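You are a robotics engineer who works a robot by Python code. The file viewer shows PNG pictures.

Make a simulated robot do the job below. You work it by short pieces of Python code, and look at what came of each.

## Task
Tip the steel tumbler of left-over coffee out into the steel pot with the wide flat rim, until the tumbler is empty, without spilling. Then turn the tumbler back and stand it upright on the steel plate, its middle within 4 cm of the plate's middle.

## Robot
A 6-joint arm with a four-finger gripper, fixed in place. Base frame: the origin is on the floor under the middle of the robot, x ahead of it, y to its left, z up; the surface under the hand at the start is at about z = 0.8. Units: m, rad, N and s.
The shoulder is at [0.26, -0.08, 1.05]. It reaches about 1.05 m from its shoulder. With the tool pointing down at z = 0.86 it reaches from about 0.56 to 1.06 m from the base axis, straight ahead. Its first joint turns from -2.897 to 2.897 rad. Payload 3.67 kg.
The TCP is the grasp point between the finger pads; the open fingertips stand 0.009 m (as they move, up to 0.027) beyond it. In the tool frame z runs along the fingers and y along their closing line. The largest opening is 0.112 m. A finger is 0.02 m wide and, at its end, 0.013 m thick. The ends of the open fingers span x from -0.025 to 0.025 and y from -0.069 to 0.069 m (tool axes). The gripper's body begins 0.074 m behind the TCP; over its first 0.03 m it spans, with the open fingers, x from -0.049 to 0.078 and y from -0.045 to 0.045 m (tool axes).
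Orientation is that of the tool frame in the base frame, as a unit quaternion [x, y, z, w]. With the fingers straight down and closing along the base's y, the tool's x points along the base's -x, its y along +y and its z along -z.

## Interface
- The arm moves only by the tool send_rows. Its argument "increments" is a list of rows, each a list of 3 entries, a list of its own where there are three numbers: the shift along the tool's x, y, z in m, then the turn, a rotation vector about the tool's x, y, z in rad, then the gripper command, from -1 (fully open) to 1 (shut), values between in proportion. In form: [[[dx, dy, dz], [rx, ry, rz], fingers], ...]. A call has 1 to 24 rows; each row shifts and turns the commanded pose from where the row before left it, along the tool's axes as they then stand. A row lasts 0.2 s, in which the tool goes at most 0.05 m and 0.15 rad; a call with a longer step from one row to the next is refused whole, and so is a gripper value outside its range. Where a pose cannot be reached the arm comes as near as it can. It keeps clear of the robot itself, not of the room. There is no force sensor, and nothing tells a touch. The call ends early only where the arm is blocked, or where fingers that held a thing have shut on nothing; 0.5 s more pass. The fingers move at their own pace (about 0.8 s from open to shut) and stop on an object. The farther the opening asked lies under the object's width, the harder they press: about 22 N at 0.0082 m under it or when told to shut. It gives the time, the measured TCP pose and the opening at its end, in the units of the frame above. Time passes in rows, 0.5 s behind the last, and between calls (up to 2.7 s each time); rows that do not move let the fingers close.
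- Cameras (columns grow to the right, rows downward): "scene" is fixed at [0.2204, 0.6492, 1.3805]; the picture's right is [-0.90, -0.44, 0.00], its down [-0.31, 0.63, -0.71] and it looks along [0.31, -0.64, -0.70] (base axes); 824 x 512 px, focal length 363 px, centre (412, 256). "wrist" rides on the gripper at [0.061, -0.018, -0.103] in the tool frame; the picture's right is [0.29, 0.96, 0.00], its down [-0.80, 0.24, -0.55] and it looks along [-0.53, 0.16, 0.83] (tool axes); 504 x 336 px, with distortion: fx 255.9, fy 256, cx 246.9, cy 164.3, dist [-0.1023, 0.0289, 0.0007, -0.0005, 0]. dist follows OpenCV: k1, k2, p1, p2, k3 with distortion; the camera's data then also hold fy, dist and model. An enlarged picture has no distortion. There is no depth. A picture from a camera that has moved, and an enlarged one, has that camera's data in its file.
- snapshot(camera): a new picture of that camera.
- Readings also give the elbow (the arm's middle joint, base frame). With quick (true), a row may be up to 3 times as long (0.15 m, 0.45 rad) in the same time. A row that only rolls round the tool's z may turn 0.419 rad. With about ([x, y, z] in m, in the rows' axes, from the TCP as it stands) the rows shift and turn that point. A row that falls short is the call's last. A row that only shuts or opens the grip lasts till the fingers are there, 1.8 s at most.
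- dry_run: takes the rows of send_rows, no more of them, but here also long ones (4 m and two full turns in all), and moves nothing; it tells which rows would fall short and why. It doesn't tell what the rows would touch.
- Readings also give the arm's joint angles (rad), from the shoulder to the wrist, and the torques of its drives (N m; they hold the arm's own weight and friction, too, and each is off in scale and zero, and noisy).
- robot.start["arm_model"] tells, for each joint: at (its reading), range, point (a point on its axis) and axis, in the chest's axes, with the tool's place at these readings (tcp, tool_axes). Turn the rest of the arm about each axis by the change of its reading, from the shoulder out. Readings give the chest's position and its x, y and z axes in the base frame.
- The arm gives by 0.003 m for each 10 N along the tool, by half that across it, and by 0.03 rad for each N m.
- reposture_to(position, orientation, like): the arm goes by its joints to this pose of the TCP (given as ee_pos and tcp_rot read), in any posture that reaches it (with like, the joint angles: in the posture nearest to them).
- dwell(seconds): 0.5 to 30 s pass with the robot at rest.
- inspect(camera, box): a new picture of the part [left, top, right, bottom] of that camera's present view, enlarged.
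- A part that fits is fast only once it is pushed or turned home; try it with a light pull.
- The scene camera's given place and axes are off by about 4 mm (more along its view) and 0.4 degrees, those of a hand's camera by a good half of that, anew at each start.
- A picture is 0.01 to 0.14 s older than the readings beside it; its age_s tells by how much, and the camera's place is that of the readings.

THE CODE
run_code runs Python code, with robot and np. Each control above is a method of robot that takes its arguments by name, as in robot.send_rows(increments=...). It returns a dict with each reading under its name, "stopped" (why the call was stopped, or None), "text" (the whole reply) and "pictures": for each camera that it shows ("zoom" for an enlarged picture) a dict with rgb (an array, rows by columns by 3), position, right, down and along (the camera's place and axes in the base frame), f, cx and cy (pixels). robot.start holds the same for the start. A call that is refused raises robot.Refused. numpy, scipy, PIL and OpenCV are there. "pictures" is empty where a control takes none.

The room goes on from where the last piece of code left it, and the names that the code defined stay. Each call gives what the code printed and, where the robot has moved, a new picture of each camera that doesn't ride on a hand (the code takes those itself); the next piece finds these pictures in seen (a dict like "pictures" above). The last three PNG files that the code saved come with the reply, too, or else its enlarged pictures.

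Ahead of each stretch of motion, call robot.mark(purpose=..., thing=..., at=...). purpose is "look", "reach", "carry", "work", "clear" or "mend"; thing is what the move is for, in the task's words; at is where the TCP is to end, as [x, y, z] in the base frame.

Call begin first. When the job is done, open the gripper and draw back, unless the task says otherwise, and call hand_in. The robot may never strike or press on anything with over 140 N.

Request:
begin()

```text
The code runs in /workdir/runs/start0.
clock: 0.0
ee_pos: [0.2926, 0.4573, 1.1781]
tcp_rot: [0.0, 1.0, 0.0, 0.0]
width: 0.1119
joint angles: [-1.641, 0.279, 0.0, 1.477, 0.0, 1.386, 1.641]
joint torques: [0.62, -24.02, 0.04, -9.71, -1.33, 0.31, -0.24]
elbow: [0.2491, 0.0748, 1.4447]
chest position: [0.2612, 0.0004, 1.0502]
chest axes: [[1.0, -0.0002, -0.001], [0.0002, 1.0, -0.0009], [0.001, 0.0009, 1.0]]
at 0 s; pictures: scene
```

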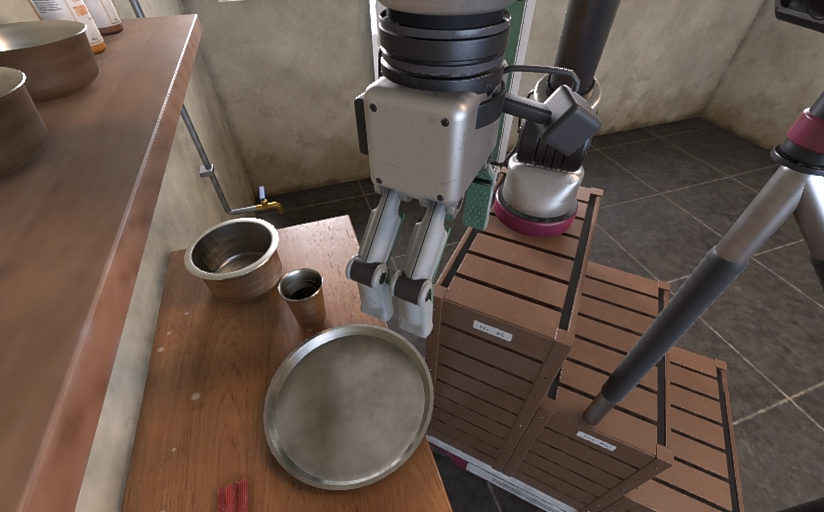

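```python
import json
from PIL import Image
s=robot.start
for k,v in s.items():
    if k not in('pictures',): print(k, v)
print({k:(v if k!='rgb' else v.shape) for k,v in s['pictures']['scene'].items()})
w=robot.snapshot(camera='wrist')
print({k:(v if k!='rgb' else v.shape) for k,v in w['pictures']['wrist'].items()})
Image.fromarray(w['pictures']['wrist']['rgb']).save('w0.png')
z=robot.inspect(camera='scene',box=[170,200,370,350])
Image.fromarray(z['pictures']['zoom']['rgb']).save('z0.png')
print({k:(v if k!='rgb' else v.shape) for k,v in z['pictures']['zoom'].items()})
z1=robot.inspect(camera='scene',box=[230,300,470,510])
Image.fromarray(z1['pictures']['zoom']['rgb']).save('z1.png')
```

```text
stopped None
text clock: 0.0
ee_pos: [0.2926, 0.4573, 1.1781]
tcp_rot: [0.0, 1.0, 0.0, 0.0]
width: 0.1119
joint angles: [-1.641, 0.279, 0.0, 1.477, 0.0, 1.386, 1.641]
joint torques: [0.62, -24.02, 0.04, -9.71, -1.33, 0.31, -0.24]
elbow: [0.2491, 0.0748, 1.4447]
chest position: [0.2612, 0.0004, 1.0502]
chest axes: [[1.0, -0.0002, -0.001], [0.0002, 1.0, -0.0009], [0.001, 0.0009, 1.0]]
clock 0.0
ee_pos [0.2926, 0.4573, 1.1781]
tcp_rot [0.0, 1.0, 0.0, 0.0]
width 0.1119
joint angles [-1.641, 0.279, 0.0, 1.477, 0.0, 1.386, 1.641]
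joint torques [0.62, -24.02, 0.04, -9.71, -1.33, 0.31, -0.24]
elbow [0.2491, 0.0748, 1.4447]
chest position [0.2612, 0.0004, 1.0502]
chest axes [[1.0, -0.0002, -0.001], [0.0002, 1.0, -0.0009], [0.001, 0.0009, 1.0]]
arm_model {'at': [-1.64096, 0.27995, 0.0, 1.47602, 0.0, 1.38544, 1.64096], 'range': [[-2.86234, 2.86234], [-1.46608, 2.05949], [0.0, 0.0], [0.03491, 2.56563], [-2.86234, 2.86234], [-2.00713, 2.00713], [-3.00197, 3.00197]], 'point': [[-0.0009, -0.0808, -0.149], [-0.0011, -0.081, 0.001], [-0.0037, -0.046, 0.1232], [-0.0124, 0.0739, 0.3975], [-0.0212, 0.1992, 0.4148], [0.0301, 0.4548, 0.368], [0.0301, 0.4549, 0.298]], 'axis': [[0.001, 0.0009, -1.0], [-0.9975, -0.07, -0.0011], [0.0, 0.0, 0.0], [-0.9975, -0.07, -0.0011], [-0.0686, 0.9807, -0.1833], [-0.9975, -0.07, -0.001], [0.001, 0.0011, -1.0]], 'slides': [False, False, False, False, False, False, False], 'tcp': [0.0303, 0.455, 0.1315], 'tool_axes': [[-1.0, 0.0001, -0.001], [0.0001, 1.0, 0.0011], [0.001, 0.0011, -1.0]]}
{'position': array([0.2204, 0.6492, 1.3805]), 'right': array([-0.8976, -0.4408,  0.    ]), 'down': array([-0.3087,  0.6286, -0.7138]), 'along': array([ 0.3146, -0.6408, -0.7003]), 'f': 362.7, 'cx': 412.0, 'cy': 256.0, 'age_s': 0.076, 'rgb': (512, 824, 3)}
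{'position': array([0.2316, 0.4383, 1.2826]), 'right': array([-0.2887,  0.9574, -0.0013]), 'down': array([0.7975, 0.2412, 0.5531]), 'along': array([ 0.5299,  0.1587, -0.8331]), 'f': 255.9, 'cx': 246.9, 'cy': 164.3, 'fy': 256.0, 'dist': array([-0.1023,  0.0289,  0.0007, -0.0005,  0.    ]), 'model': 'radial', 'age_s': 0.084, 'rgb': (336, 504, 3)}
{'position': array([0.2204, 0.6492, 1.3805]), 'right': array([-0.8976, -0.4408,  0.    ]), 'down': array([-0.3087,  0.6286, -0.7138]), 'along': array([ 0.3146, -0.6408, -0.7003]), 'f': 1238.1, 'cx': 896.7, 'cy': 191.1, 'age_s': 0.076, 'rgb': (512, 824, 3)}
at 0 s; pictures: w0.png, z0.png, z1.png
```

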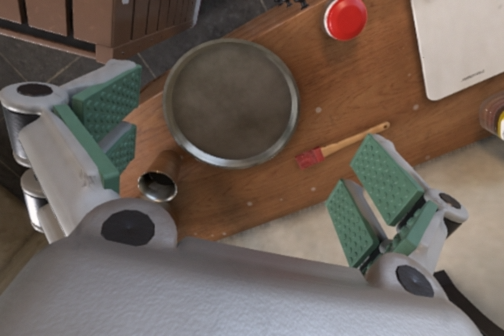

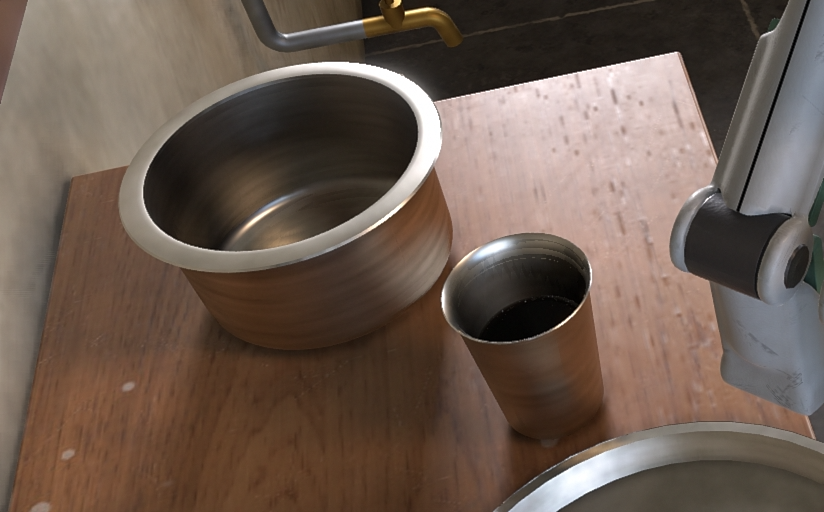

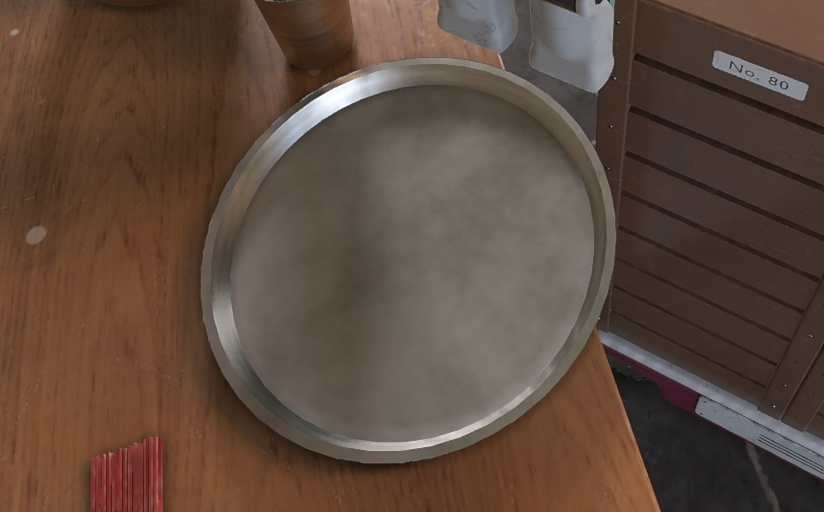

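```python
from scipy.spatial.transform import Rotation as Rot
from scipy.optimize import least_squares
import cv2
def ray(p,u,v):
    if 'dist' in p and p.get('dist') is not None:
        K=np.array([[p['f'],0,p['cx']],[0,p.get('fy',p['f']),p['cy']],[0,0,1]])
        x,y=cv2.undistortPoints(np.array([[[u,v]]],float),K,np.array(p['dist']))[0,0]
    else: x,y=(u-p['cx'])/p['f'],(v-p['cy'])/p.get('fy',p['f'])
    d=np.array(p['along'])+x*np.array(p['right'])+y*np.array(p['down'])
    return np.array(p['position']),d/np.linalg.norm(d)
def onz(p,u,v,z):
    o,d=ray(p,u,v); return o+d*(z-o[2])/d[2]
def proj(p,P):
    P=np.atleast_2d(P)-np.array(p['position'])
    zc=P@np.array(p['along']); x=P@np.array(p['right'])/zc; y=P@np.array(p['down'])/zc
    if p.get('dist') is not None:
        k1,k2,p1,p2,k3=p['dist']; r2=x*x+y*y; f=1+k1*r2+k2*r2*r2+k3*r2**3
        x,y=x*f+2*p1*x*y+p2*(r2+2*x*x), y*f+p1*(r2+2*y*y)+2*p2*x*y
    return np.stack([p['f']*x+p['cx'],p.get('fy',p['f'])*y+p['cy']],1)
def zoom(cam,box,name):
    p=robot.inspect(camera=cam,box=box)['pictures']['zoom']; Image.fromarray(p['rgb']).save(name); return p
S0=s['pictures']['scene']; W0=w['pictures']['wrist']; Z0=z['pictures']['zoom']; Z1=z1['pictures']['zoom']
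Zt=zoom('scene',[245,258,365,338],'a.png')
Wt=zoom('wrist',[115,140,215,210],'b.png')
Wp=zoom('wrist',[120,25,345,175],'c.png')
for nm,uv in dict(tbl_far_right=(348,215),tbl_far_left=(169,252),tbl_near_r=(452,511),tbl_near_l=(123,511),plate=(348,405),tum=(310,318),pot=(245,280),brush=(232,490)).items():
    print(nm,onz(S0,*uv,0.8))
print(Wt['rgb'].shape)
```

```text
tbl_far_right [0.6962226  0.05514782 0.8       ]
tbl_far_left [0.9911614  0.35375772 0.8       ]
tbl_near_r [0.21971158 0.52970022 0.8       ]
tbl_near_l [0.61287828 0.72277942 0.8       ]
plate [0.42265882 0.4711209  0.8       ]
tum [0.5834309  0.36020313 0.8       ]
pot [0.76978173 0.34149377 0.8       ]
brush [0.50089331 0.64095254 0.8       ]
(332, 504, 3)
at 0 s; pictures: a.png, b.png, c.png
```

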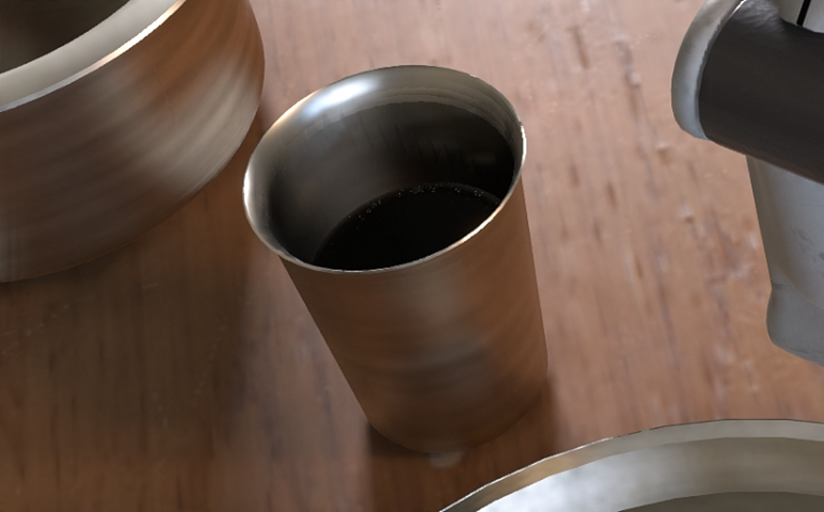

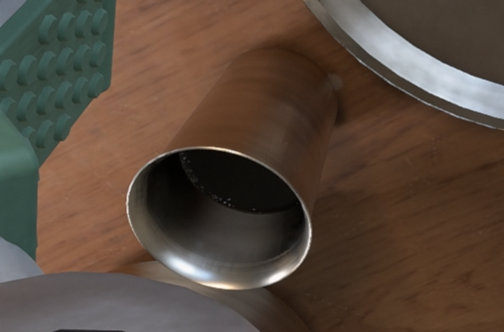

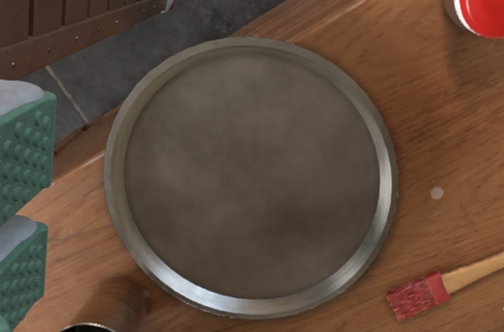

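```python
def circ(c,r,n=360):
    t=np.linspace(0,2*np.pi,n); return np.stack([c[0]+r*np.cos(t),c[1]+r*np.sin(t),np.full(n,c[2])],1)
def fitc(obs,x0,zfix=None):
    def res(x):
        z=x[2] if zfix is None else zfix
        out=[]
        for p,pts in obs:
            for uv in pts:
                P=onz(p,*uv,z); out.append(np.hypot(P[0]-x[0],P[1]-x[1])-x[3])
        if zfix is not None: out.append(x[2]-zfix)
        return out
    r=least_squares(res,x0); return r.x.round(4), np.std(r.fun).round(4)
tr1=[(244,188),(250,160),(275,122),(320,90),(370,70),(420,65),(470,75),(505,98),(523,130),(526,150),(515,190),(490,222),(450,250),(400,268),(350,274),(300,265),(265,243),(248,215)]
tr2=[(127,203),(133,180),(150,160),(175,149),(200,146),(235,152),(270,170),(297,197),(311,228),(309,252),(295,272),(270,286),(240,290),(200,283),(165,264),(140,238)]
print('tumbler rim',fitc([(Zt,tr1),(Wt,tr2)],[.58,.36,.9,.04]))
pr1=[(201,290),(210,225),(240,165),(290,112),(350,73),(430,57),(500,68),(560,105),(600,160),(616,230),(605,300),(575,360),(520,417),(450,453),(380,464),(310,448),(250,405),(213,345)]
pr2=[(104,170),(115,115),(150,70),(200,43),(250,37),(310,52),(360,90),(390,140),(398,190),(385,245),(350,290),(300,314),(250,320),(190,305),(140,265),(112,215)]
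print('plate rim',fitc([(Z1,pr1),(Wp,pr2)],[.42,.47,.82,.14]))
def tri(obs):
    A=np.zeros((3,3));b=np.zeros(3)
    for p,uv in obs:
        o,d=ray(p,*uv);M=np.eye(3)-np.outer(d,d);A+=M;b+=M@o
    P=np.linalg.solve(A,b)
    return P.round(4),[np.round(proj(p,P)[0]-uv,1) for p,uv in obs]
print('spot',tri([(Z1,(36,235)),(Wp,(437,193))]))
print('spot under tum',tri([(Zt,(446,459)),(Wt,(336,81))]))
print('spot2',tri([(Z0,(128,386)),(W0,(252,189))]), tri([(S0,(197,397)),(W0,(318,110))]), tri([(S0,(161,348)),(W0,(283,190))]))
potr=[(119,205),(130,165),(165,122),(220,87),(280,67),(340,62),(395,72),(430,98),(442,135),(432,175),(400,213),(350,245),(290,266),(230,272),(175,266),(135,242)]
for z_ in (.87,.88,.89,.9,.91,.92): print('pot',fitc([(Z0,potr)],[.75,.34,.9,.1],z_))
```

```text
tumbler rim (array([0.5771, 0.3598, 0.9014, 0.0376]), np.float64(0.0019))
plate rim (array([0.4176, 0.4632, 0.8309, 0.1299]), np.float64(0.0014))
spot (array([0.3477, 0.5693, 1.1035]), [array([281.9,  -6.8]), array([ 61.6, 174.2])])
spot under tum (array([0.5607, 0.3851, 0.8052]), [array([4.6, 5.3]), array([-1.8,  4. ])])
spot2 (array([0.4941, 0.5293, 1.0327]), [array([181.4,  74.4]), array([ 3.1, 40.8])]) (array([0.3485, 0.5693, 1.1013]), [array([114.2,  -2.5]), array([27.9, 80.7])]) (array([0.481 , 0.5711, 1.0342]), [array([57.8, 21.9]), array([ 2.9, 40.2])])
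pot (array([0.794 , 0.3195, 0.87  , 0.093 ]), np.float64(0.001))
pot (array([0.7827, 0.3259, 0.88  , 0.0912]), np.float64(0.001))
pot (array([0.7715, 0.3324, 0.89  , 0.0894]), np.float64(0.001))
pot (array([0.7603, 0.3388, 0.9   , 0.0876]), np.float64(0.001))
pot (array([0.749 , 0.3453, 0.91  , 0.0857]), np.float64(0.0009))
pot (array([0.7378, 0.3518, 0.92  , 0.0839]), np.float64(0.0009))
at 0 s; pictures: none, as the robot has not moved
```

```python
for uv in [(197,397),(161,348),(169,333),(187,313)]: print('S',uv,onz(S0,*uv,.8))
for uv in [(318,110),(312,190),(283,190),(402,139),(417,107),(424,178)]: print('W',uv,onz(W0,*uv,.8))
print(onz(Wp,437,193,.8), onz(Z1,36,235,.8))
Wa=zoom('wrist',[230,60,470,220],'a.png')
Za=zoom('scene',[100,290,380,512],'b.png')
Zp=zoom('scene',[170,208,305,310],'c.png')
```

```text
S (197, 397) [0.65181262 0.56897216 0.8       ]
S (161, 348) [0.78516341 0.53307734 0.8       ]
S (169, 333) [0.79994348 0.50471155 0.8       ]
S (187, 313) [0.80835431 0.45731632 0.8       ]
W (318, 110) [0.37204863 0.62903839 0.8       ]
W (312, 190) [0.56461673 0.70432123 0.8       ]
W (283, 190) [0.58494467 0.63595369 0.8       ]
W (402, 139) [0.37562602 0.8375663  0.8       ]
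W (417, 107) [0.30185694 0.824021   0.8       ]
W (424, 178) [0.45071132 0.95954643 0.8       ]
[0.37170844 0.62995981 0.8       ] [0.65444396 0.56910695 0.8       ]
at 0 s; pictures: a.png, b.png, c.png
```

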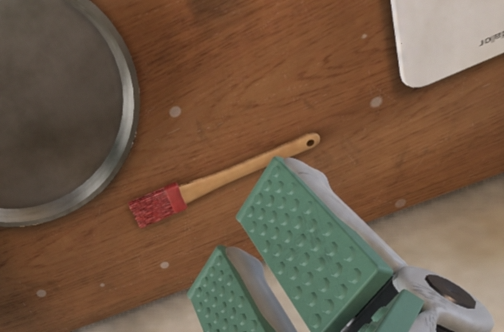

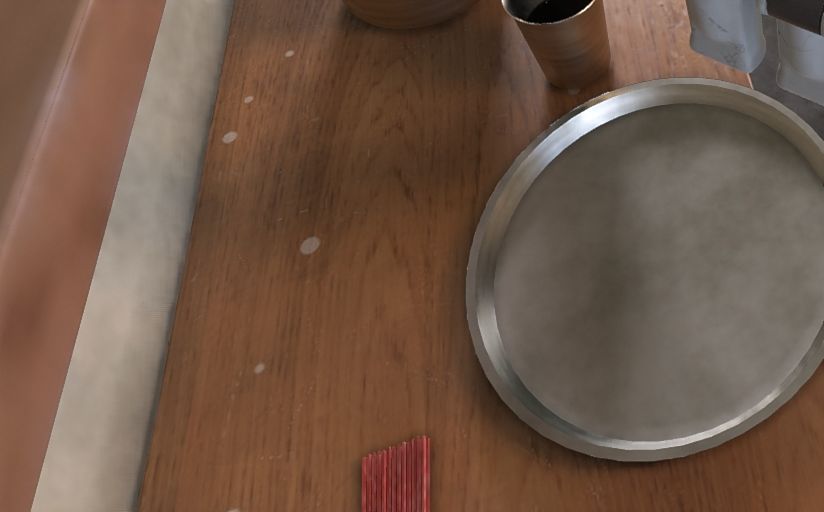

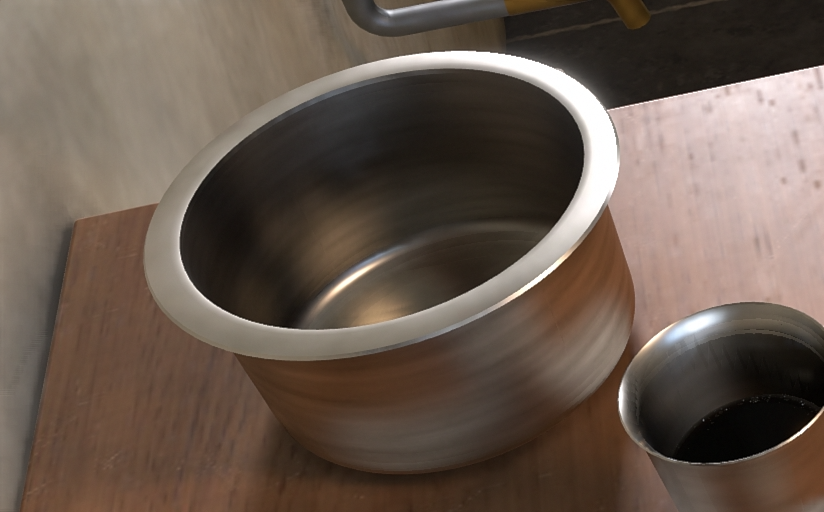

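```python
print(tri([(Za,(310,245)),(Wa,(41,293))]))
print(tri([(Za,(259.5,368)),(Wa,(102,285))]))
print(tri([(Za,(234,514)),(Wa,(164.5,265))]))
print(tri([(Zt,(446,459)),(Wt,(336,81))]))
print('brush',tri([(Za,(430,436)),(Wa,(128,204))]),tri([(Za,(363,457)),(Wa,(140,228))]))
# pot
po=[(144,258),(155,212),(190,160),(250,111),(320,77),(390,57),(460,51),(530,59),(585,85),(614,125),(620,160),(608,205),(570,255),(510,300),(440,335),(370,355),(300,361),(235,352),(180,325),(152,292)]
pi=[(180,240),(195,190),(240,143),(300,105),(370,80),(450,69),(520,79),(565,105),(584,150),(572,197),(535,245),(480,285),(410,315),(340,328),(280,326),(220,305),(190,275)]
pb=[(300,446),(340,466),(400,474),(460,465),(520,445),(580,405),(620,360),(635,315)]
for z_ in (.88,.89,.9,.91): print('pot',fitc([(Zp,po)],[.75,.34,.9,.1],z_),fitc([(Zp,pi)],[.75,.34,.9,.1],z_))
for z_ in (.8,.81,.82): print('potbase',fitc([(Zp,pb)],[.75,.34,.9,.1],z_))
tb=[(371,425),(395,445),(430,454),(470,447),(510,426),(540,395),(548,365)]
tb2=[(225,68),(245,52),(275,45),(305,55),(328,75),(337,100)]
for z_ in (.8,.805,.81): print('tbase',fitc([(Zt,tb)],[.58,.36,.8,.03],z_),fitc([(Wt,tb2)],[.58,.36,.8,.03],z_))
for z_ in (.89,.9,.91): print('trim',fitc([(Zt,tr1)],[.58,.36,.8,.03],z_),fitc([(Wt,tr2)],[.58,.36,.8,.03],z_))
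for z_ in (.81,.82,.83,.84): print('plate',fitc([(Z1,pr1)],[.42,.46,.8,.13],z_),fitc([(Wp,pr2)],[.42,.46,.8,.13],z_))
cf=[(315,258),(335,225),(370,200),(410,186),(450,183),(485,192),(500,202)]
cf2=[(180,155),(187,180),(210,200),(240,210),(270,212),(297,205)]
for z_ in (.84,.85,.86,.87): print('coffee',fitc([(Zt,cf)],[.58,.36,.8,.03],z_),fitc([(Wt,cf2)],[.58,.36,.8,.03],z_))
```

```text
(array([0.6501, 0.5699, 0.8037]), [array([1.3, 1.6]), array([-0.5,  1.1])])
(array([0.6128, 0.6409, 0.8046]), [array([1.1, 1.3]), array([-0.3,  0.8])])
(array([0.5548, 0.6999, 0.8118]), [array([1.9, 2. ]), array([-0.5,  1.2])])
(array([0.5607, 0.3851, 0.8052]), [array([4.6, 5.3]), array([-1.8,  4. ])])
brush (array([0.4842, 0.622 , 0.8127]), [array([1. , 0.9]), array([-0.3,  0.7])]) (array([0.5103, 0.6476, 0.8143]), [array([1.5, 1.5]), array([-0.4,  1. ])])
pot (array([0.7835, 0.3257, 0.88  , 0.0908]), np.float64(0.0005)) (array([0.7852, 0.3248, 0.88  , 0.0767]), np.float64(0.0004))
pot (array([0.7722, 0.3322, 0.89  , 0.089 ]), np.float64(0.0005)) (array([0.7739, 0.3313, 0.89  , 0.0752]), np.float64(0.0004))
pot (array([0.761 , 0.3386, 0.9   , 0.0872]), np.float64(0.0005)) (array([0.7626, 0.3378, 0.9   , 0.0737]), np.float64(0.0004))
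pot (array([0.7497, 0.3451, 0.91  , 0.0853]), np.float64(0.0005)) (array([0.7513, 0.3443, 0.91  , 0.0721]), np.float64(0.0004))
potbase (array([0.7776, 0.3292, 0.8   , 0.0751]), np.float64(0.0002))
potbase (array([0.768 , 0.3347, 0.81  , 0.0738]), np.float64(0.0002))
potbase (array([0.7584, 0.3402, 0.82  , 0.0725]), np.float64(0.0002))
tbase (array([0.5829, 0.356 , 0.8   , 0.0283]), np.float64(0.0003)) (array([0.5779, 0.36  , 0.8   , 0.0278]), np.float64(0.0003))
tbase (array([0.5798, 0.3585, 0.805 , 0.0281]), np.float64(0.0003)) (array([0.5743, 0.3608, 0.805 , 0.0275]), np.float64(0.0003))
tbase (array([0.5767, 0.361 , 0.81  , 0.0279]), np.float64(0.0003)) (array([0.5707, 0.3616, 0.81  , 0.0272]), np.float64(0.0003))
trim (array([0.5879, 0.3519, 0.89  , 0.0386]), np.float64(0.0002)) (array([0.5847, 0.3586, 0.89  , 0.0385]), np.float64(0.0007))
trim (array([0.5804, 0.358 , 0.9   , 0.0378]), np.float64(0.0002)) (array([0.5757, 0.3607, 0.9   , 0.0375]), np.float64(0.0007))
trim (array([0.5729, 0.364 , 0.91  , 0.037 ]), np.float64(0.0002)) (array([0.5667, 0.3627, 0.91  , 0.0365]), np.float64(0.0007))
plate (array([0.4264, 0.4559, 0.81  , 0.135 ]), np.float64(0.0007)) (array([0.4247, 0.4645, 0.81  , 0.1358]), np.float64(0.0013))
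plate (array([0.4228, 0.4593, 0.82  , 0.1326]), np.float64(0.0007)) (array([0.4206, 0.4639, 0.82  , 0.1329]), np.float64(0.0013))
plate (array([0.4192, 0.4627, 0.83  , 0.1303]), np.float64(0.0006)) (array([0.4166, 0.4634, 0.83  , 0.13  ]), np.float64(0.0013))
plate (array([0.4155, 0.4661, 0.84  , 0.1279]), np.float64(0.0006)) (array([0.4125, 0.4628, 0.84  , 0.1272]), np.float64(0.0012))
coffee (array([0.5929, 0.3479, 0.84  , 0.0308]), np.float64(0.0001)) (array([0.5892, 0.3569, 0.84  , 0.0316]), np.float64(0.0007))
coffee (array([0.586 , 0.3535, 0.85  , 0.0303]), np.float64(0.0001)) (array([0.5811, 0.3588, 0.85  , 0.0309]), np.float64(0.0007))
coffee (array([0.5791, 0.359 , 0.86  , 0.0297]), np.float64(0.0001)) (array([0.573 , 0.3606, 0.86  , 0.0302]), np.float64(0.0007))
coffee (array([0.5723, 0.3646, 0.87  , 0.0291]), np.float64(0.0001)) (array([0.565 , 0.3624, 0.87  , 0.0295]), np.float64(0.0007))
at 0 s; pictures: none, as the robot has not moved
```

```python
am=s['arm_model']; q0=np.array(am['at']); rng=np.array(am['range'])
CP=np.array(s['chest position']); CA=np.array(s['chest axes']).T
PT=np.array(am['point']); AX=np.array(am['axis']); J=[0,1,3,4,5,6]
def fk(q,full=False):
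    R=np.eye(3); t=np.zeros(3); pts=[]
    for i in range(7):
        pts.append(CP+CA@(R@PT[i]+t))
        if i==2: continue
        Ri=Rot.from_rotvec(AX[i]/np.linalg.norm(AX[i])*(q[i]-q0[i])).as_matrix()
        t=t+R@(PT[i]-Ri@PT[i]); R=R@Ri
    p=CP+CA@(R@np.array(am['tcp'])+t); Rt=Rot.from_matrix(CA@R@np.array(am['tool_axes']).T).as_matrix()
    return (p,Rt,np.array(pts)) if full else (p,Rt)
def ik(p,R,qi,lim=False):
    def f(x):
        q=np.zeros(7); q[J]=x; pp,RR=fk(q)
        return np.r_[pp-p,0.3*Rot.from_matrix(RR@R.T).as_rotvec()]
    r=least_squares(f,np.array(qi)[J],method='lm'); q=np.zeros(7); q[J]=r.x
    return q,np.linalg.norm(r.fun),np.linalg.svd(r.jac)[1][-1]
def Rg(az,pit):
    az,pit=np.radians([az,pit]); a=np.array([np.cos(az),np.sin(az),0]); u=np.array([0,0,1.])
    zt=a*np.cos(pit)-u*np.sin(pit); xt=a*np.sin(pit)+u*np.cos(pit)
    return np.stack([xt,np.cross(zt,xt),zt],1)
np.set_printoptions(precision=3,suppress=True,linewidth=160)
print(fk(q0))
T=np.array([.578,.359,.861])
for pit in (20,30,40):
  for az in (20,35,50,65,80,95):
    out=[]
    for qi in ([-1,.6,0,2.2,0,-.8,3.1],[-1,.6,0,2.2,3.1,.8,0]):
        q,e,sv=ik(T,Rg(az,pit),qi); out.append(f'{q[J]} e{e:.3f} sv{sv:.3f}')
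    print(pit,az,*out)
a=zoom('wrist',[380,230,504,336],'a.png'); b=zoom('scene',[0,0,330,230],'b.png'); c=zoom('scene',[400,130,760,400],'c.png')
```

```text
(array([0.292, 0.456, 1.181]), array([[-1.,  0.,  0.],
       [ 0.,  1.,  0.],
       [-0.,  0., -1.]]))
20 20 [-1.366  0.806  2.162  1.078 -1.135  2.979] e0.000 sv0.120 [-1.15   0.779  2.464  3.919  1.293  0.075] e0.000 sv0.127
20 35 [-1.315  0.8    2.317  0.709 -1.203  3.125] e0.000 sv0.120 [-0.968  0.784  2.507  3.484  1.362  0.053] e0.000 sv0.128
20 50 [-1.2    0.8    2.438  0.317 -1.313  3.173] e0.000 sv0.125 [-0.779  0.796  2.481  3.051  1.357 -0.013] e0.000 sv0.129
20 65 [-1.027  0.791  2.501 -0.103 -1.372  3.125] e0.000 sv0.130 [-0.63   0.8    2.389  2.644  1.263 -0.024] e0.000 sv0.123
20 80 [-0.836  0.78   2.496 -0.54  -1.336  3.069] e0.000 sv0.127 [-0.545  0.801  2.25   2.262  1.163  0.074] e0.000 sv0.119
20 95 [-0.672  0.783  2.423 -0.968 -1.258  3.085] e0.000 sv0.127 [-0.518  0.814  2.087  1.907  1.131  0.242] e0.000 sv0.123
30 20 [-1.318  0.71   2.152  1.135 -0.907  2.848] e0.000 sv0.098 [-1.116  0.682  2.458  3.909  1.046 -0.002] e0.000 sv0.115
30 35 [-1.28   0.693  2.299  0.732 -0.933  3.026] e0.000 sv0.100 [-0.95   0.676  2.492  3.476  1.072  0.01 ] e0.000 sv0.122
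30 50 [-1.183  0.685  2.418  0.317 -1.011  3.128] e0.000 sv0.113 [-0.784  0.681  2.462  3.053  1.048 -0.   ] e0.000 sv0.121
30 65 [-1.033  0.679  2.483 -0.101 -1.067  3.139] e0.000 sv0.125 [-0.655  0.688  2.37   2.637  0.973  0.047] e0.000 sv0.106
30 80 [-0.862  0.677  2.484 -0.529 -1.064  3.131] e0.000 sv0.118 [-0.586  0.698  2.234  2.224  0.911  0.191] e0.000 sv0.097
30 95 [-0.708  0.691  2.422 -0.964 -1.031  3.168] e0.000 sv0.112 [-0.567  0.722  2.082  1.84   0.922  0.377] e0.000 sv0.102
40 20 [-1.25   0.632  2.111  1.264 -0.681  2.638] e0.000 sv0.075 [-1.079  0.604  2.431  3.938  0.796 -0.099] e0.000 sv0.095
40 35 [-1.229  0.608  2.242  0.82  -0.652  2.865] e0.000 sv0.072 [-0.93   0.591  2.45   3.491  0.778 -0.044] e0.000 sv0.103
40 50 [-1.161  0.596  2.362  0.345 -0.698  3.061] e0.000 sv0.088 [-0.79   0.592  2.409  3.046  0.733  0.017] e0.000 sv0.099
40 65 [-1.04   0.591  2.435 -0.106 -0.758  3.158] e0.000 sv0.105 [-0.691  0.6    2.312  2.584  0.671  0.158] e0.000 sv0.079
40 80 [-0.892  0.595  2.449 -0.55  -0.788  3.208] e0.000 sv0.100 [-0.648  0.617  2.183  2.112  0.654  0.384] e0.000 sv0.071
40 95 [-0.749  0.616  2.403 -1.    -0.802  3.277] e0.000 sv0.093 [-0.638  0.648  2.054  1.706  0.719  0.584] e0.000 sv0.082
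at 0 s; pictures: a.png, b.png, c.png
```

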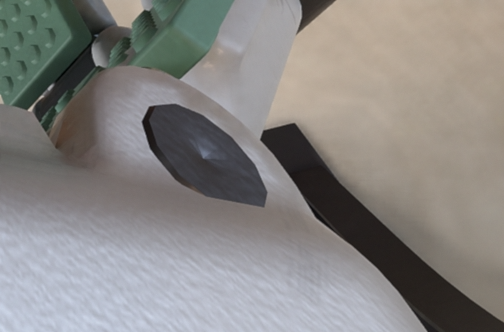

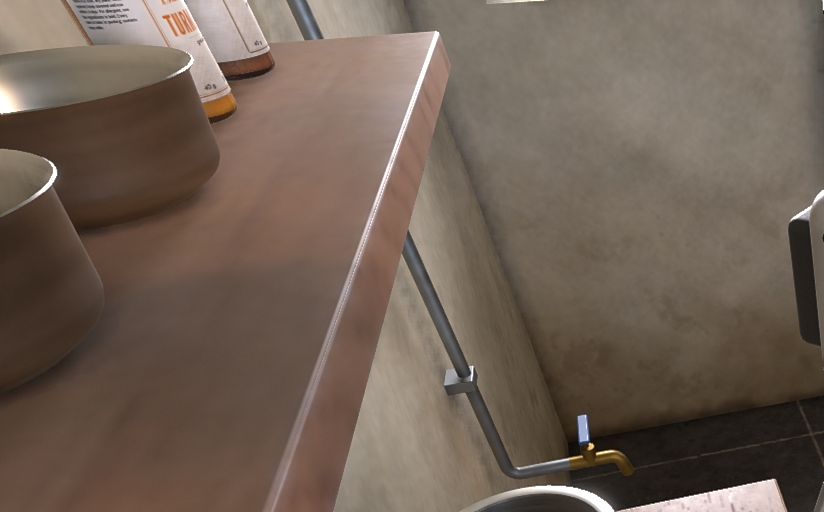

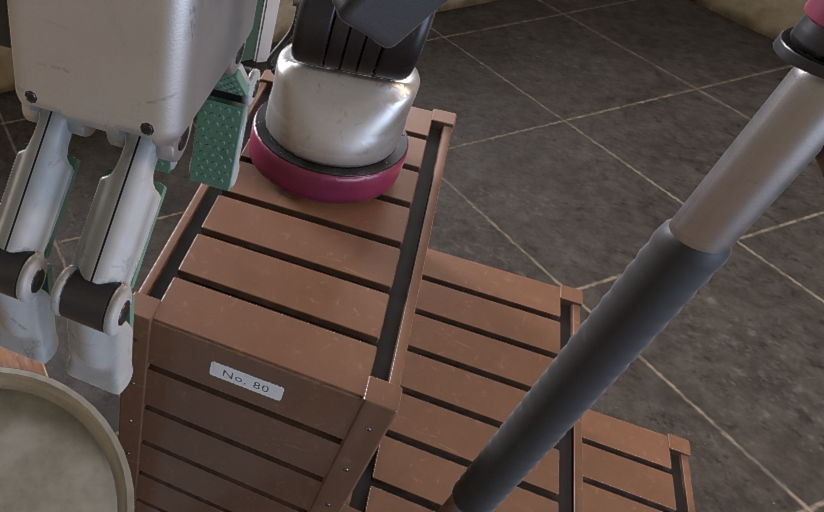

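```python
for z_ in (.8,.85,.9): print(z_,[onz(S0,*uv,z_) for uv in [(438,292),(572,335),(602,190)]], onz(S0,533,212,z_))
T=np.array([.578,.359,.859]); P_=25
for az in (70,75,80,85,90):
    R=Rg(az,P_); a=np.array([np.cos(np.radians(az)),np.sin(np.radians(az)),0])
    for off in ((0,0),(.05,.03),(.075,.05),(.09,.08)):
        q,e,sv=ik(T-a*off[0]+[0,0,off[1]],R,[-.6,.7,0,2.2,2.3,1,0]); print(az,off,q[J],round(sv,3),fk(q,True)[2][5])
for az in (50,60,70,80):
    print('pour',az,ik(np.array([.72,.37,.96]),Rg(az,P_),[-.6,.7,0,2.2,2.3,1,0]))
for az in (80,85,90,95,100):
    print('plate',az,ik(np.array([.419,.462,.862]),Rg(az,P_),[-.6,.7,0,2.2,2.3,1,0]))
```

```text
0.8 [array([0.386, 0.19 , 0.8  ]), array([0.12 , 0.175, 0.8  ]), array([ 0.119, -0.354,  0.8  ])] [ 0.27  -0.168  0.8  ]
0.85 [array([0.371, 0.23 , 0.85 ]), array([0.128, 0.216, 0.85 ]), array([ 0.128, -0.268,  0.85 ])] [ 0.266 -0.098  0.85 ]
0.9 [array([0.357, 0.269, 0.9  ]), array([0.137, 0.257, 0.9  ]), array([ 0.137, -0.181,  0.9  ])] [ 0.262 -0.027  0.9  ]
70 (0, 0) [-0.608  0.749  2.341  2.513  1.092  0.034] 0.113 [0.505 0.158 0.959]
70 (0.05, 0.03) [-0.522  0.648  2.468  2.433  1.115  0.018] 0.106 [0.488 0.111 0.989]
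70 (0.075, 0.05) [-0.472  0.576  2.527  2.379  1.107  0.029] 0.1 [0.479 0.087 1.009]
70 (0.09, 0.08) [-0.444  0.459  2.56   2.318  1.05   0.099] 0.093 [0.474 0.073 1.039]
75 (0, 0) [-0.582  0.75   2.295  2.381  1.064  0.073] 0.11 [0.523 0.152 0.959]
75 (0.05, 0.03) [-0.489  0.649  2.411  2.291  1.08   0.067] 0.105 [0.51  0.104 0.989]
75 (0.075, 0.05) [-0.437  0.577  2.465  2.23   1.072  0.087] 0.1 [0.503 0.08  1.009]
75 (0.09, 0.08) [-0.409  0.466  2.494  2.163  1.027  0.166] 0.095 [0.499 0.065 1.039]
80 (0, 0) [-0.563  0.753  2.245  2.251  1.041  0.123] 0.109 [0.541 0.148 0.959]
80 (0.05, 0.03) [-0.466  0.652  2.351  2.153  1.055  0.127] 0.105 [0.532 0.099 0.989]
80 (0.075, 0.05) [-0.414  0.582  2.398  2.087  1.05   0.155] 0.102 [0.528 0.074 1.009]
80 (0.09, 0.08) [-0.386  0.477  2.424  2.017  1.018  0.239] 0.099 [0.525 0.059 1.039]
85 (0, 0) [-0.55   0.758  2.194  2.124  1.027  0.179] 0.109 [0.559 0.145 0.959]
85 (0.05, 0.03) [-0.452  0.658  2.288  2.019  1.042  0.194] 0.107 [0.555 0.096 0.989]
85 (0.075, 0.05) [-0.4    0.591  2.329  1.951  1.041  0.227] 0.106 [0.553 0.071 1.009]
85 (0.09, 0.08) [-0.372  0.492  2.353  1.881  1.022  0.313] 0.104 [0.551 0.056 1.039]
90 (0, 0) [-0.543  0.764  2.14   2.     1.023  0.238] 0.11 [0.578 0.145 0.959]
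90 (0.05, 0.03) [-0.444  0.667  2.224  1.892  1.04   0.263] 0.11 [0.578 0.095 0.989]
90 (0.075, 0.05) [-0.393  0.603  2.26   1.824  1.045  0.299] 0.111 [0.578 0.07  1.009]
90 (0.09, 0.08) [-0.366  0.51   2.28   1.756  1.038  0.382] 0.11 [0.578 0.055 1.039]
pour 50 (array([-0.58 ,  0.542,  0.   ,  2.154,  2.73 ,  0.714,  0.192]), np.float64(2.6642219076513305e-16), np.float64(0.08774708693345662))
pour 60 (array([-0.53 ,  0.557,  0.   ,  2.065,  2.384,  0.711,  0.386]), np.float64(3.77298969909787e-16), np.float64(0.081017633276503))
pour 70 (array([-0.5  ,  0.581,  0.   ,  1.97 ,  2.074,  0.753,  0.569]), np.float64(3.436787959461724e-16), np.float64(0.08418713661914552))
pour 80 (array([-0.481,  0.615,  0.   ,  1.87 ,  1.816,  0.834,  0.712]), np.float64(3.5589310007027773e-16), np.float64(0.09527145404784063))
plate 80 (array([-1.036,  0.741,  0.   ,  2.357,  2.773,  1.094,  0.017]), np.float64(4.94944151438206e-16), np.float64(0.1190356229979119))
plate 85 (array([-0.998,  0.743,  0.   ,  2.32 ,  2.637,  1.065,  0.042]), np.float64(2.704553867755073e-16), np.float64(0.1148677931133677))
plate 90 (array([-0.968,  0.746,  0.   ,  2.277,  2.502,  1.038,  0.078]), np.float64(1.7944524259710062e-16), np.float64(0.11115956252598572))
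plate 95 (array([-0.944,  0.749,  0.   ,  2.23 ,  2.367,  1.015,  0.125]), np.float64(6.047323721286689e-16), np.float64(0.10835225352545352))
plate 100 (array([-0.926,  0.754,  0.   ,  2.18 ,  2.235,  0.999,  0.18 ]), np.float64(5.016414981776082e-16), np.float64(0.10686291680799667))
at 0 s; pictures: none, as the robot has not moved
```

```python
AZ=78; RG=Rg(AZ,P_); aG=np.array([np.cos(np.radians(AZ)),np.sin(np.radians(AZ)),0])
pre=T-aG*.085+[0,0,.065]
qpre,_,_=ik(pre,RG,[-.4,.5,0,2.4,2.1,1,0.2])
qs=np.array(s['joint angles']); p0=np.array(s['ee_pos']); R0=Rot.from_quat(s['tcp_rot']).as_matrix()
print('joint lin')
for u in np.linspace(0,1,11):
    q=qs+(qpre-qs)*u; p,R=fk(q); print(round(u,1),p,R[:,2],round(ik(p,R,q)[2],3))
print('slerp')
rv=Rot.from_matrix(R0.T@RG).as_rotvec(); q=qs.copy(); print(rv,np.linalg.norm(rv))
for u in np.linspace(0,1,21):
    p=p0+(pre-p0)*u; R=R0@Rot.from_rotvec(rv*u).as_matrix(); q,e,sv=ik(p,R,q); print(round(u,2),p,R[:,2],q[J],round(e,4),round(sv,3))
```

```text
joint lin
0.0 [0.292 0.455 1.181] [ 0. -0. -1.] 0.134
0.1 [0.307 0.43  1.124] [-0.208 -0.07  -0.976] 0.147
0.2 [0.317 0.406 1.08 ] [-0.414 -0.066 -0.908] 0.158
0.3 [0.324 0.388 1.047] [-0.589  0.014 -0.808] 0.166
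0.4 [0.334 0.377 1.024] [-0.704  0.161 -0.692] 0.165
0.5 [0.351 0.371 1.008] [-0.738  0.353 -0.575] 0.157
0.6 [0.378 0.368 0.995] [-0.681  0.559 -0.473] 0.145
0.7 [0.416 0.362 0.983] [-0.536  0.743 -0.4  ] 0.132
0.8 [0.462 0.347 0.967] [-0.321  0.873 -0.366] 0.12
0.9 [0.513 0.319 0.948] [-0.067  0.925 -0.374] 0.108
1.0 [0.56  0.276 0.924] [ 0.188  0.887 -0.423] 0.099
slerp
[-0.996  0.807  1.564] 2.022590457766776
0.0 [0.293 0.457 1.178] [ 0.  0. -1.] [-1.639  0.285  1.477  0.     1.379  1.639] 0.0 0.134
0.05 [0.306 0.448 1.165] [-0.038  0.051 -0.998] [-1.598  0.243  1.565  0.039  1.282  1.666] 0.0 0.138
0.1 [0.319 0.439 1.153] [-0.072  0.105 -0.992] [-1.556  0.204  1.647  0.08   1.187  1.686] 0.0 0.141
0.15 [0.333 0.43  1.14 ] [-0.102  0.161 -0.982] [-1.511  0.17   1.726  0.126  1.093  1.697] 0.0 0.14
0.2 [0.346 0.421 1.127] [-0.126  0.219 -0.968] [-1.466  0.14   1.799  0.177  1.002  1.699] 0.0 0.134
0.25 [0.36  0.412 1.115] [-0.146  0.277 -0.95 ] [-1.418  0.115  1.868  0.237  0.914  1.689] 0.0 0.125
0.3 [0.373 0.403 1.102] [-0.159  0.336 -0.928] [-1.367  0.095  1.931  0.309  0.83   1.666] 0.0 0.114
0.35 [0.386 0.394 1.089] [-0.168  0.395 -0.903] [-1.314  0.08   1.989  0.394  0.753  1.625] 0.0 0.103
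0.4 [0.4   0.385 1.076] [-0.171  0.452 -0.875] [-1.257  0.072  2.04   0.498  0.685  1.562] 0.0 0.094
0.45 [0.413 0.376 1.064] [-0.168  0.508 -0.845] [-1.196  0.071  2.085  0.623  0.628  1.474] 0.0 0.085
0.5 [0.426 0.367 1.051] [-0.159  0.562 -0.811] [-1.127  0.076  2.124  0.771  0.586  1.358] 0.0 0.078
0.55 [0.44  0.358 1.038] [-0.145  0.614 -0.776] [-1.052  0.089  2.16   0.939  0.563  1.215] 0.0 0.073
0.6 [0.453 0.348 1.026] [-0.126  0.662 -0.739] [-0.97   0.109  2.194  1.121  0.56   1.052] 0.0 0.07
0.65 [0.467 0.339 1.013] [-0.101  0.707 -0.7  ] [-0.885  0.137  2.23   1.303  0.578  0.883] 0.0 0.07
0.7 [0.48 0.33 1.  ] [-0.072  0.748 -0.66 ] [-0.799  0.172  2.268  1.475  0.614  0.721] 0.0 0.071
0.75 [0.493 0.321 0.988] [-0.038  0.784 -0.62 ] [-0.717  0.215  2.306  1.628  0.665  0.574] 0.0 0.074
0.8 [0.507 0.312 0.975] [ 0.001  0.815 -0.579] [-0.64   0.266  2.343  1.761  0.728  0.45 ] 0.0 0.078
0.85 [0.52  0.303 0.962] [ 0.043  0.841 -0.539] [-0.571  0.323  2.376  1.872  0.8    0.347] 0.0 0.083
0.9 [0.534 0.294 0.949] [ 0.089  0.862 -0.499] [-0.508  0.387  2.405  1.964  0.878  0.267] 0.0 0.088
0.95 [0.547 0.285 0.937] [ 0.137  0.877 -0.46 ] [-0.451  0.455  2.428  2.041  0.959  0.206] 0.0 0.094
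1.0 [0.56  0.276 0.924] [ 0.188  0.887 -0.423] [-0.402  0.526  2.444  2.106  1.041  0.163] 0.0 0.099
at 0 s; pictures: none, as the robot has not moved
```

```python
state=dict(p=p0.copy(),R=R0.copy(),q=qs.copy())
def gcmd(wd): return float(np.clip(1-2*wd/0.112,-1,1))
def mkrows(poses,p=None,R=None):
    p=state['p'] if p is None else p; R=state['R'] if R is None else R; rows=[]
    for pp,RR,g in poses:
        rows.append([(R.T@(pp-p)).tolist(),Rot.from_matrix(R.T@RR).as_rotvec().tolist(),float(g)]); p,R=pp,RR
    return rows
def go(poses):
    r=robot.send_rows(increments=mkrows(poses))
    pm=np.array(r['ee_pos']); Rm=Rot.from_quat(r['tcp_rot']).as_matrix()
    state.update(p=poses[-1][0].copy(),R=poses[-1][1].copy(),q=np.array(r['joint angles']),pm=pm,Rm=Rm)
    print('stopped',r['stopped'],'t',r['clock'],'pos',r['ee_pos'],'err mm',(pm-state['p'])*1e3,'rot err',Rot.from_matrix(Rm@state['R'].T).as_rotvec(),'w',r['width'],'\n q',r['joint angles'],'tq',r['joint torques'])
    return r
def ease(n,k=4):
    v=np.minimum(1,np.minimum(np.arange(n)+.6,n-np.arange(n)-.4)/k); return np.cumsum(v)/v.sum()
poses=[(p0+(pre-p0)*u,R0@Rot.from_rotvec(rv*u).as_matrix(),gcmd(.112-.02*u)) for u in ease(22)]
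d=robot.dry_run(increments=mkrows(poses)); print(d['text'])
```

```text
every row is in reach
at 0 s; pictures: scene
```

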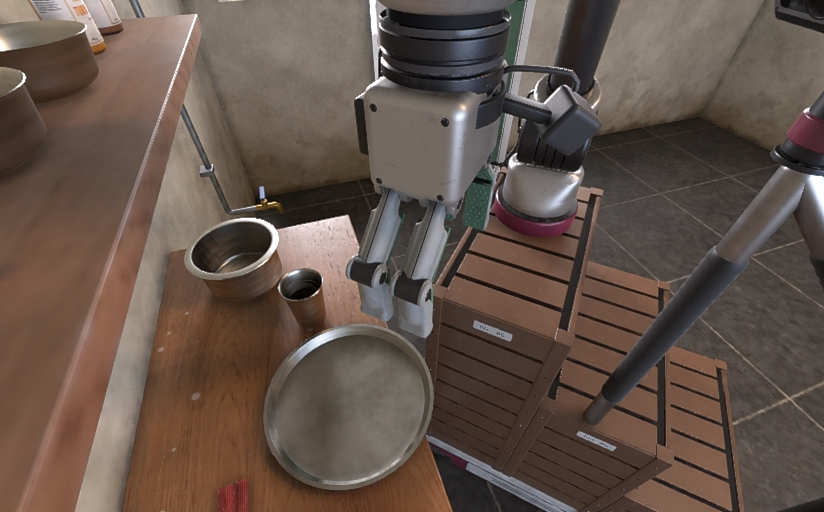

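```python
robot.mark(purpose='reach',thing='steel tumbler of left-over coffee',at=pre.tolist())
r=go(poses)
W1=robot.snapshot(camera='wrist')['pictures']['wrist']
def overlay(p,circles,name,k=2,pts=None):
    im=cv2.resize(p['rgb'],None,fx=k,fy=k,interpolation=cv2.INTER_CUBIC)
    for C in circles:
        for u,v in proj(p,C[::6]):
            if abs(u)<3000 and abs(v)<3000: cv2.circle(im,(int(round((u+.5)*k-.5)),int(round((v+.5)*k-.5))),1,(0,255,0),-1)
    Image.fromarray(im).save(name)
mod=[circ((.578,.359,.901),.0375),circ((.578,.359,.804),.028),circ((.772,.332,.89),.089),circ((.419,.462,.826),.131)]
overlay(W1,mod,'a.png')
Image.fromarray(W1['rgb']).resize((1008,672),Image.BICUBIC).save('b.png')
Zg=zoom('scene',[240,190,440,340],'c.png')
```

```text
stopped None t 5.4 pos [0.5604, 0.2755, 0.9258] err mm [ 0.072 -0.357  1.8  ] rot err [-0.004 -0.002  0.003] w 0.0918 
 q [-0.403, 0.506, 0.0, 2.449, 2.1, 1.033, 0.173] tq [0.46, -21.95, 0.25, -1.3, 0.38, 1.85, -0.25]
at 5 s; pictures: scene, a.png, b.png, c.png
```

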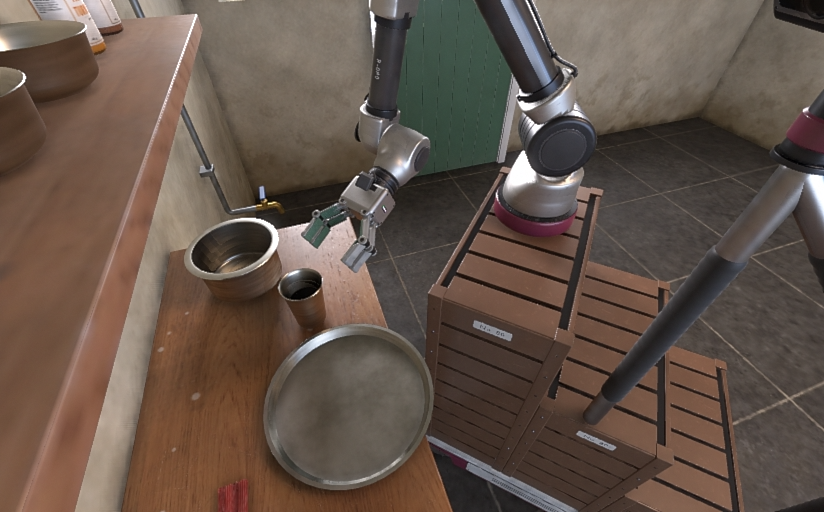

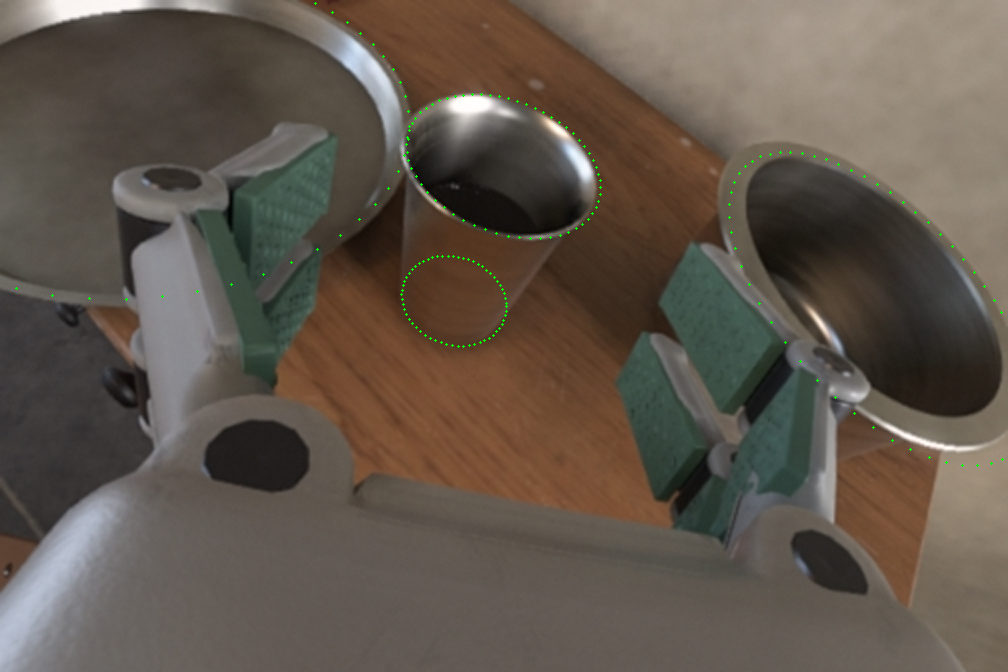

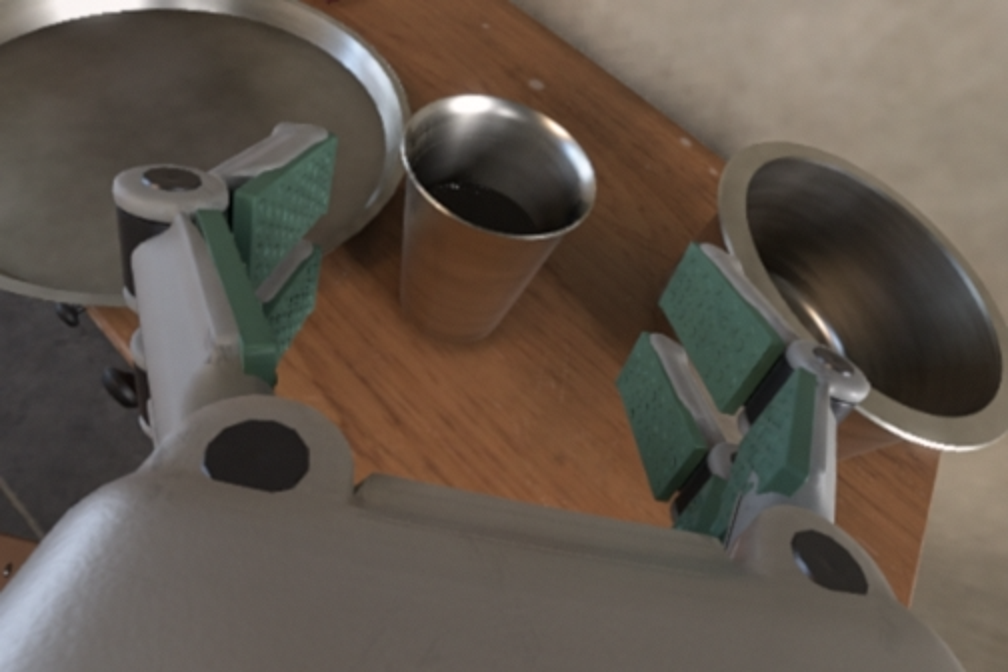

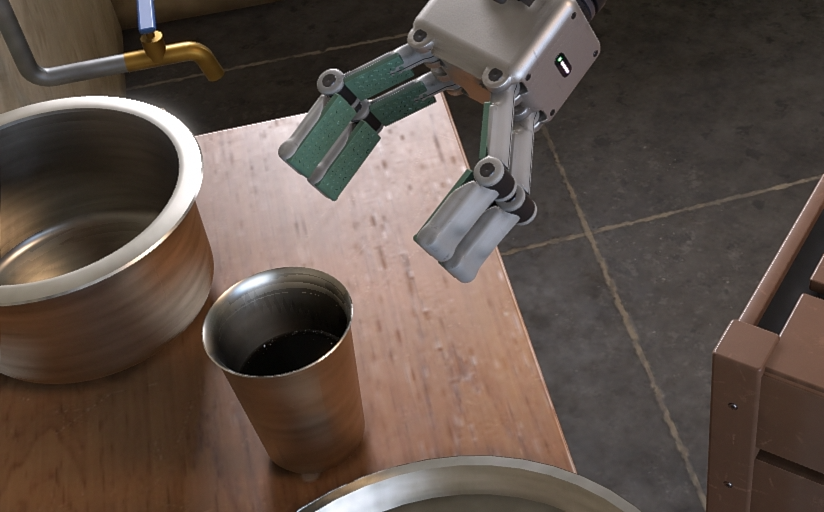

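```python
h=lambda L:[((u+.5)/2-.5,(v+.5)/2-.5) for u,v in L]
tr3=h([(401,150),(408,122),(435,101),(472,94),(520,103),(560,125),(588,158),(597,188),(588,217),(562,234),(525,238),(480,229),(440,208),(412,178)])
po3=h([(718,205),(724,168),(745,148),(780,141),(830,153),(890,186),(950,243),(990,298),(1000,441),(960,450),(920,444),(880,427),(730,258)])
pr3=h([(300,0),(350,27),(390,65),(409,105),(398,190),(370,222),(335,250),(100,306),(50,301),(0,289)])
print('tumbler',fitc([(Wt,tr2),(W1,tr3)],[.58,.36,.9,.04]),fitc([(Zt,tr1),(W1,tr3)],[.58,.36,.9,.04]))
print('pot',fitc([(Zp,po),(W1,po3)],[.77,.33,.9,.09]))
print('plate',fitc([(Wp,pr2),(W1,pr3)],[.42,.46,.82,.13]),fitc([(Z1,pr1),(W1,pr3)],[.42,.46,.82,.13]))
print('spot',tri([(Za,(310,245)),(W1,h([(536,85)])[0])]),tri([(Wa,(41,293)),(W1,h([(536,85)])[0])]))
pf1=[(231,280),(245,210),(285,150),(345,104),(420,85),(490,95),(550,130),(585,185),(594,245),(578,305),(540,370),(480,420),(400,442),(330,432),(270,395),(240,340)]
pf3=h([(0,44),(60,20),(140,10),(220,17),(290,38),(345,72),(378,115),(384,155),(370,195)])
print('plate floor',fitc([(Z1,pf1),(W1,pf3)],[.42,.46,.81,.12]))
np.set_printoptions(precision=4)
def tool(P): return state['Rm'].T@(P-state['pm'])
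for nm,a_,b_ in [('R up tip top',(318,97),(786,345)),('R tip top',(287,160),(694,243)),('R tip low',(334,201),(616,381)),('L knuckle',(488,169),(171,179)),('R knuckle',(330,80),(832,362)),('L pivot',(494,74),(257,455))]:
    P,e=tri([(Zg,a_),(W1,h([b_])[0])]); print(nm,tool(P),e)
Wt1=zoom('wrist',[160,35,340,185],'a.png')
overlay(Wt1,[],'a.png')
```

```text
tumbler (array([0.577, 0.36 , 0.899, 0.038]), np.float64(0.0007)) (array([0.578, 0.359, 0.901, 0.038]), np.float64(0.0011))
pot (array([0.766, 0.335, 0.893, 0.088]), np.float64(0.0019))
plate (array([0.421, 0.464, 0.82 , 0.133]), np.float64(0.0011)) (array([0.421, 0.461, 0.823, 0.132]), np.float64(0.0006))
spot (array([0.652, 0.569, 0.801]), [array([1.6, 0.8]), array([ 0.7, -0.3])]) (array([0.652, 0.571, 0.799]), [array([0., 0.]), array([ 0., -0.])])
plate floor (array([0.422, 0.459, 0.805, 0.118]), np.float64(0.0023))
R up tip top [ 0.0238  0.0597 -0.0197] [array([4.3, 5.7]), array([ 9.6, -1.9])]
R tip top [0.0267 0.0483 0.0178] [array([3.6, 3.6]), array([ 5. , -1.6])]
R tip low [-0.0219  0.0469  0.0175] [array([3.2, 2.1]), array([ 3.2, -1.1])]
L knuckle [ 0.0285 -0.0575 -0.0327] [array([ 2.1, -0. ]), array([ 3.4, -1.2])]
R knuckle [ 0.0274  0.0595 -0.0311] [array([2.2, 3.3]), array([ 6.2, -0.9])]
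L pivot [ 0.0305 -0.0271 -0.078 ] [array([ 3. , -0.2]), array([ 9.3, -5.5])]
at 5 s; pictures: a.png
```

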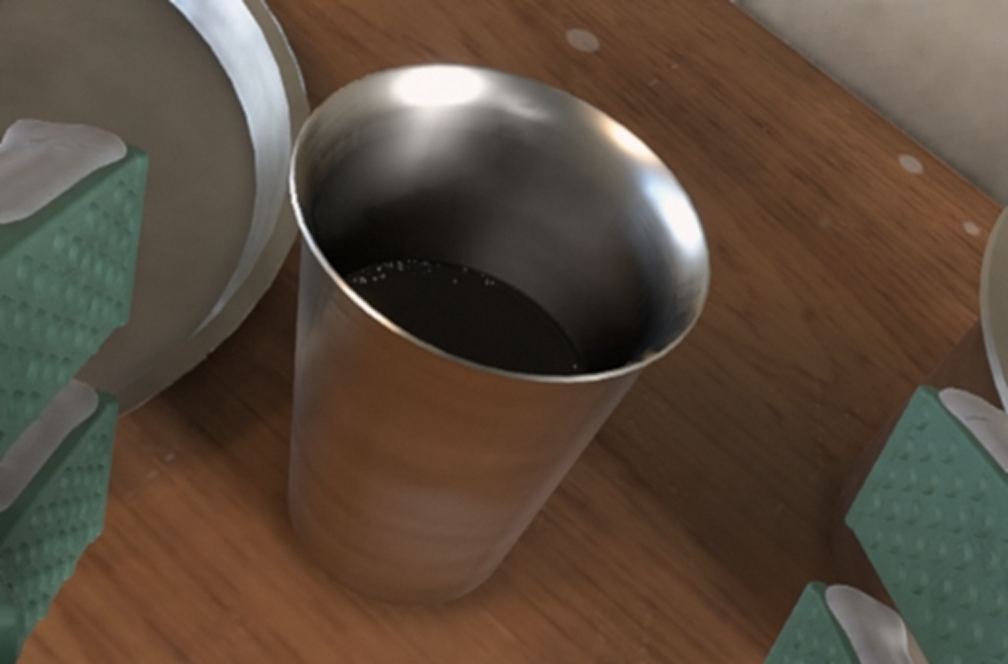

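```python
TC=np.array([.577,.360,.858]); G=TC-aG*.004
pa=state['p'].copy(); mid=G-RG[:,2]*.05
bez=lambda a,b,c,u:(1-u)**2*a+2*u*(1-u)*b+u*u*c
poses=[(bez(pa,mid,G,u),RG,gcmd(.092-.004*u)) for u in ease(8,3)]
robot.mark(purpose='reach',thing='steel tumbler of left-over coffee',at=G.tolist())
r=go(poses)
W2=robot.snapshot(camera='wrist')['pictures']['wrist']
mod=[circ((.577,.360,.899),.038),circ((.767,.335,.894),.088),circ((.421,.463,.821),.133)]
overlay(W2,mod,'a.png'); Zg2=zoom('scene',[240,220,400,350],'c.png')
```

```text
stopped None t 7.4 pos [0.5751, 0.3548, 0.8609] err mm [-1.0684 -1.2874  2.9   ] rot err [-0.0017 -0.0021  0.0047] w 0.089 
 q [-0.564, 0.737, 0.0, 2.285, 2.295, 1.051, 0.096] tq [0.57, -26.6, 0.17, -0.87, 0.23, 1.87, -0.23]
at 7 s; pictures: scene, a.png, c.png
```

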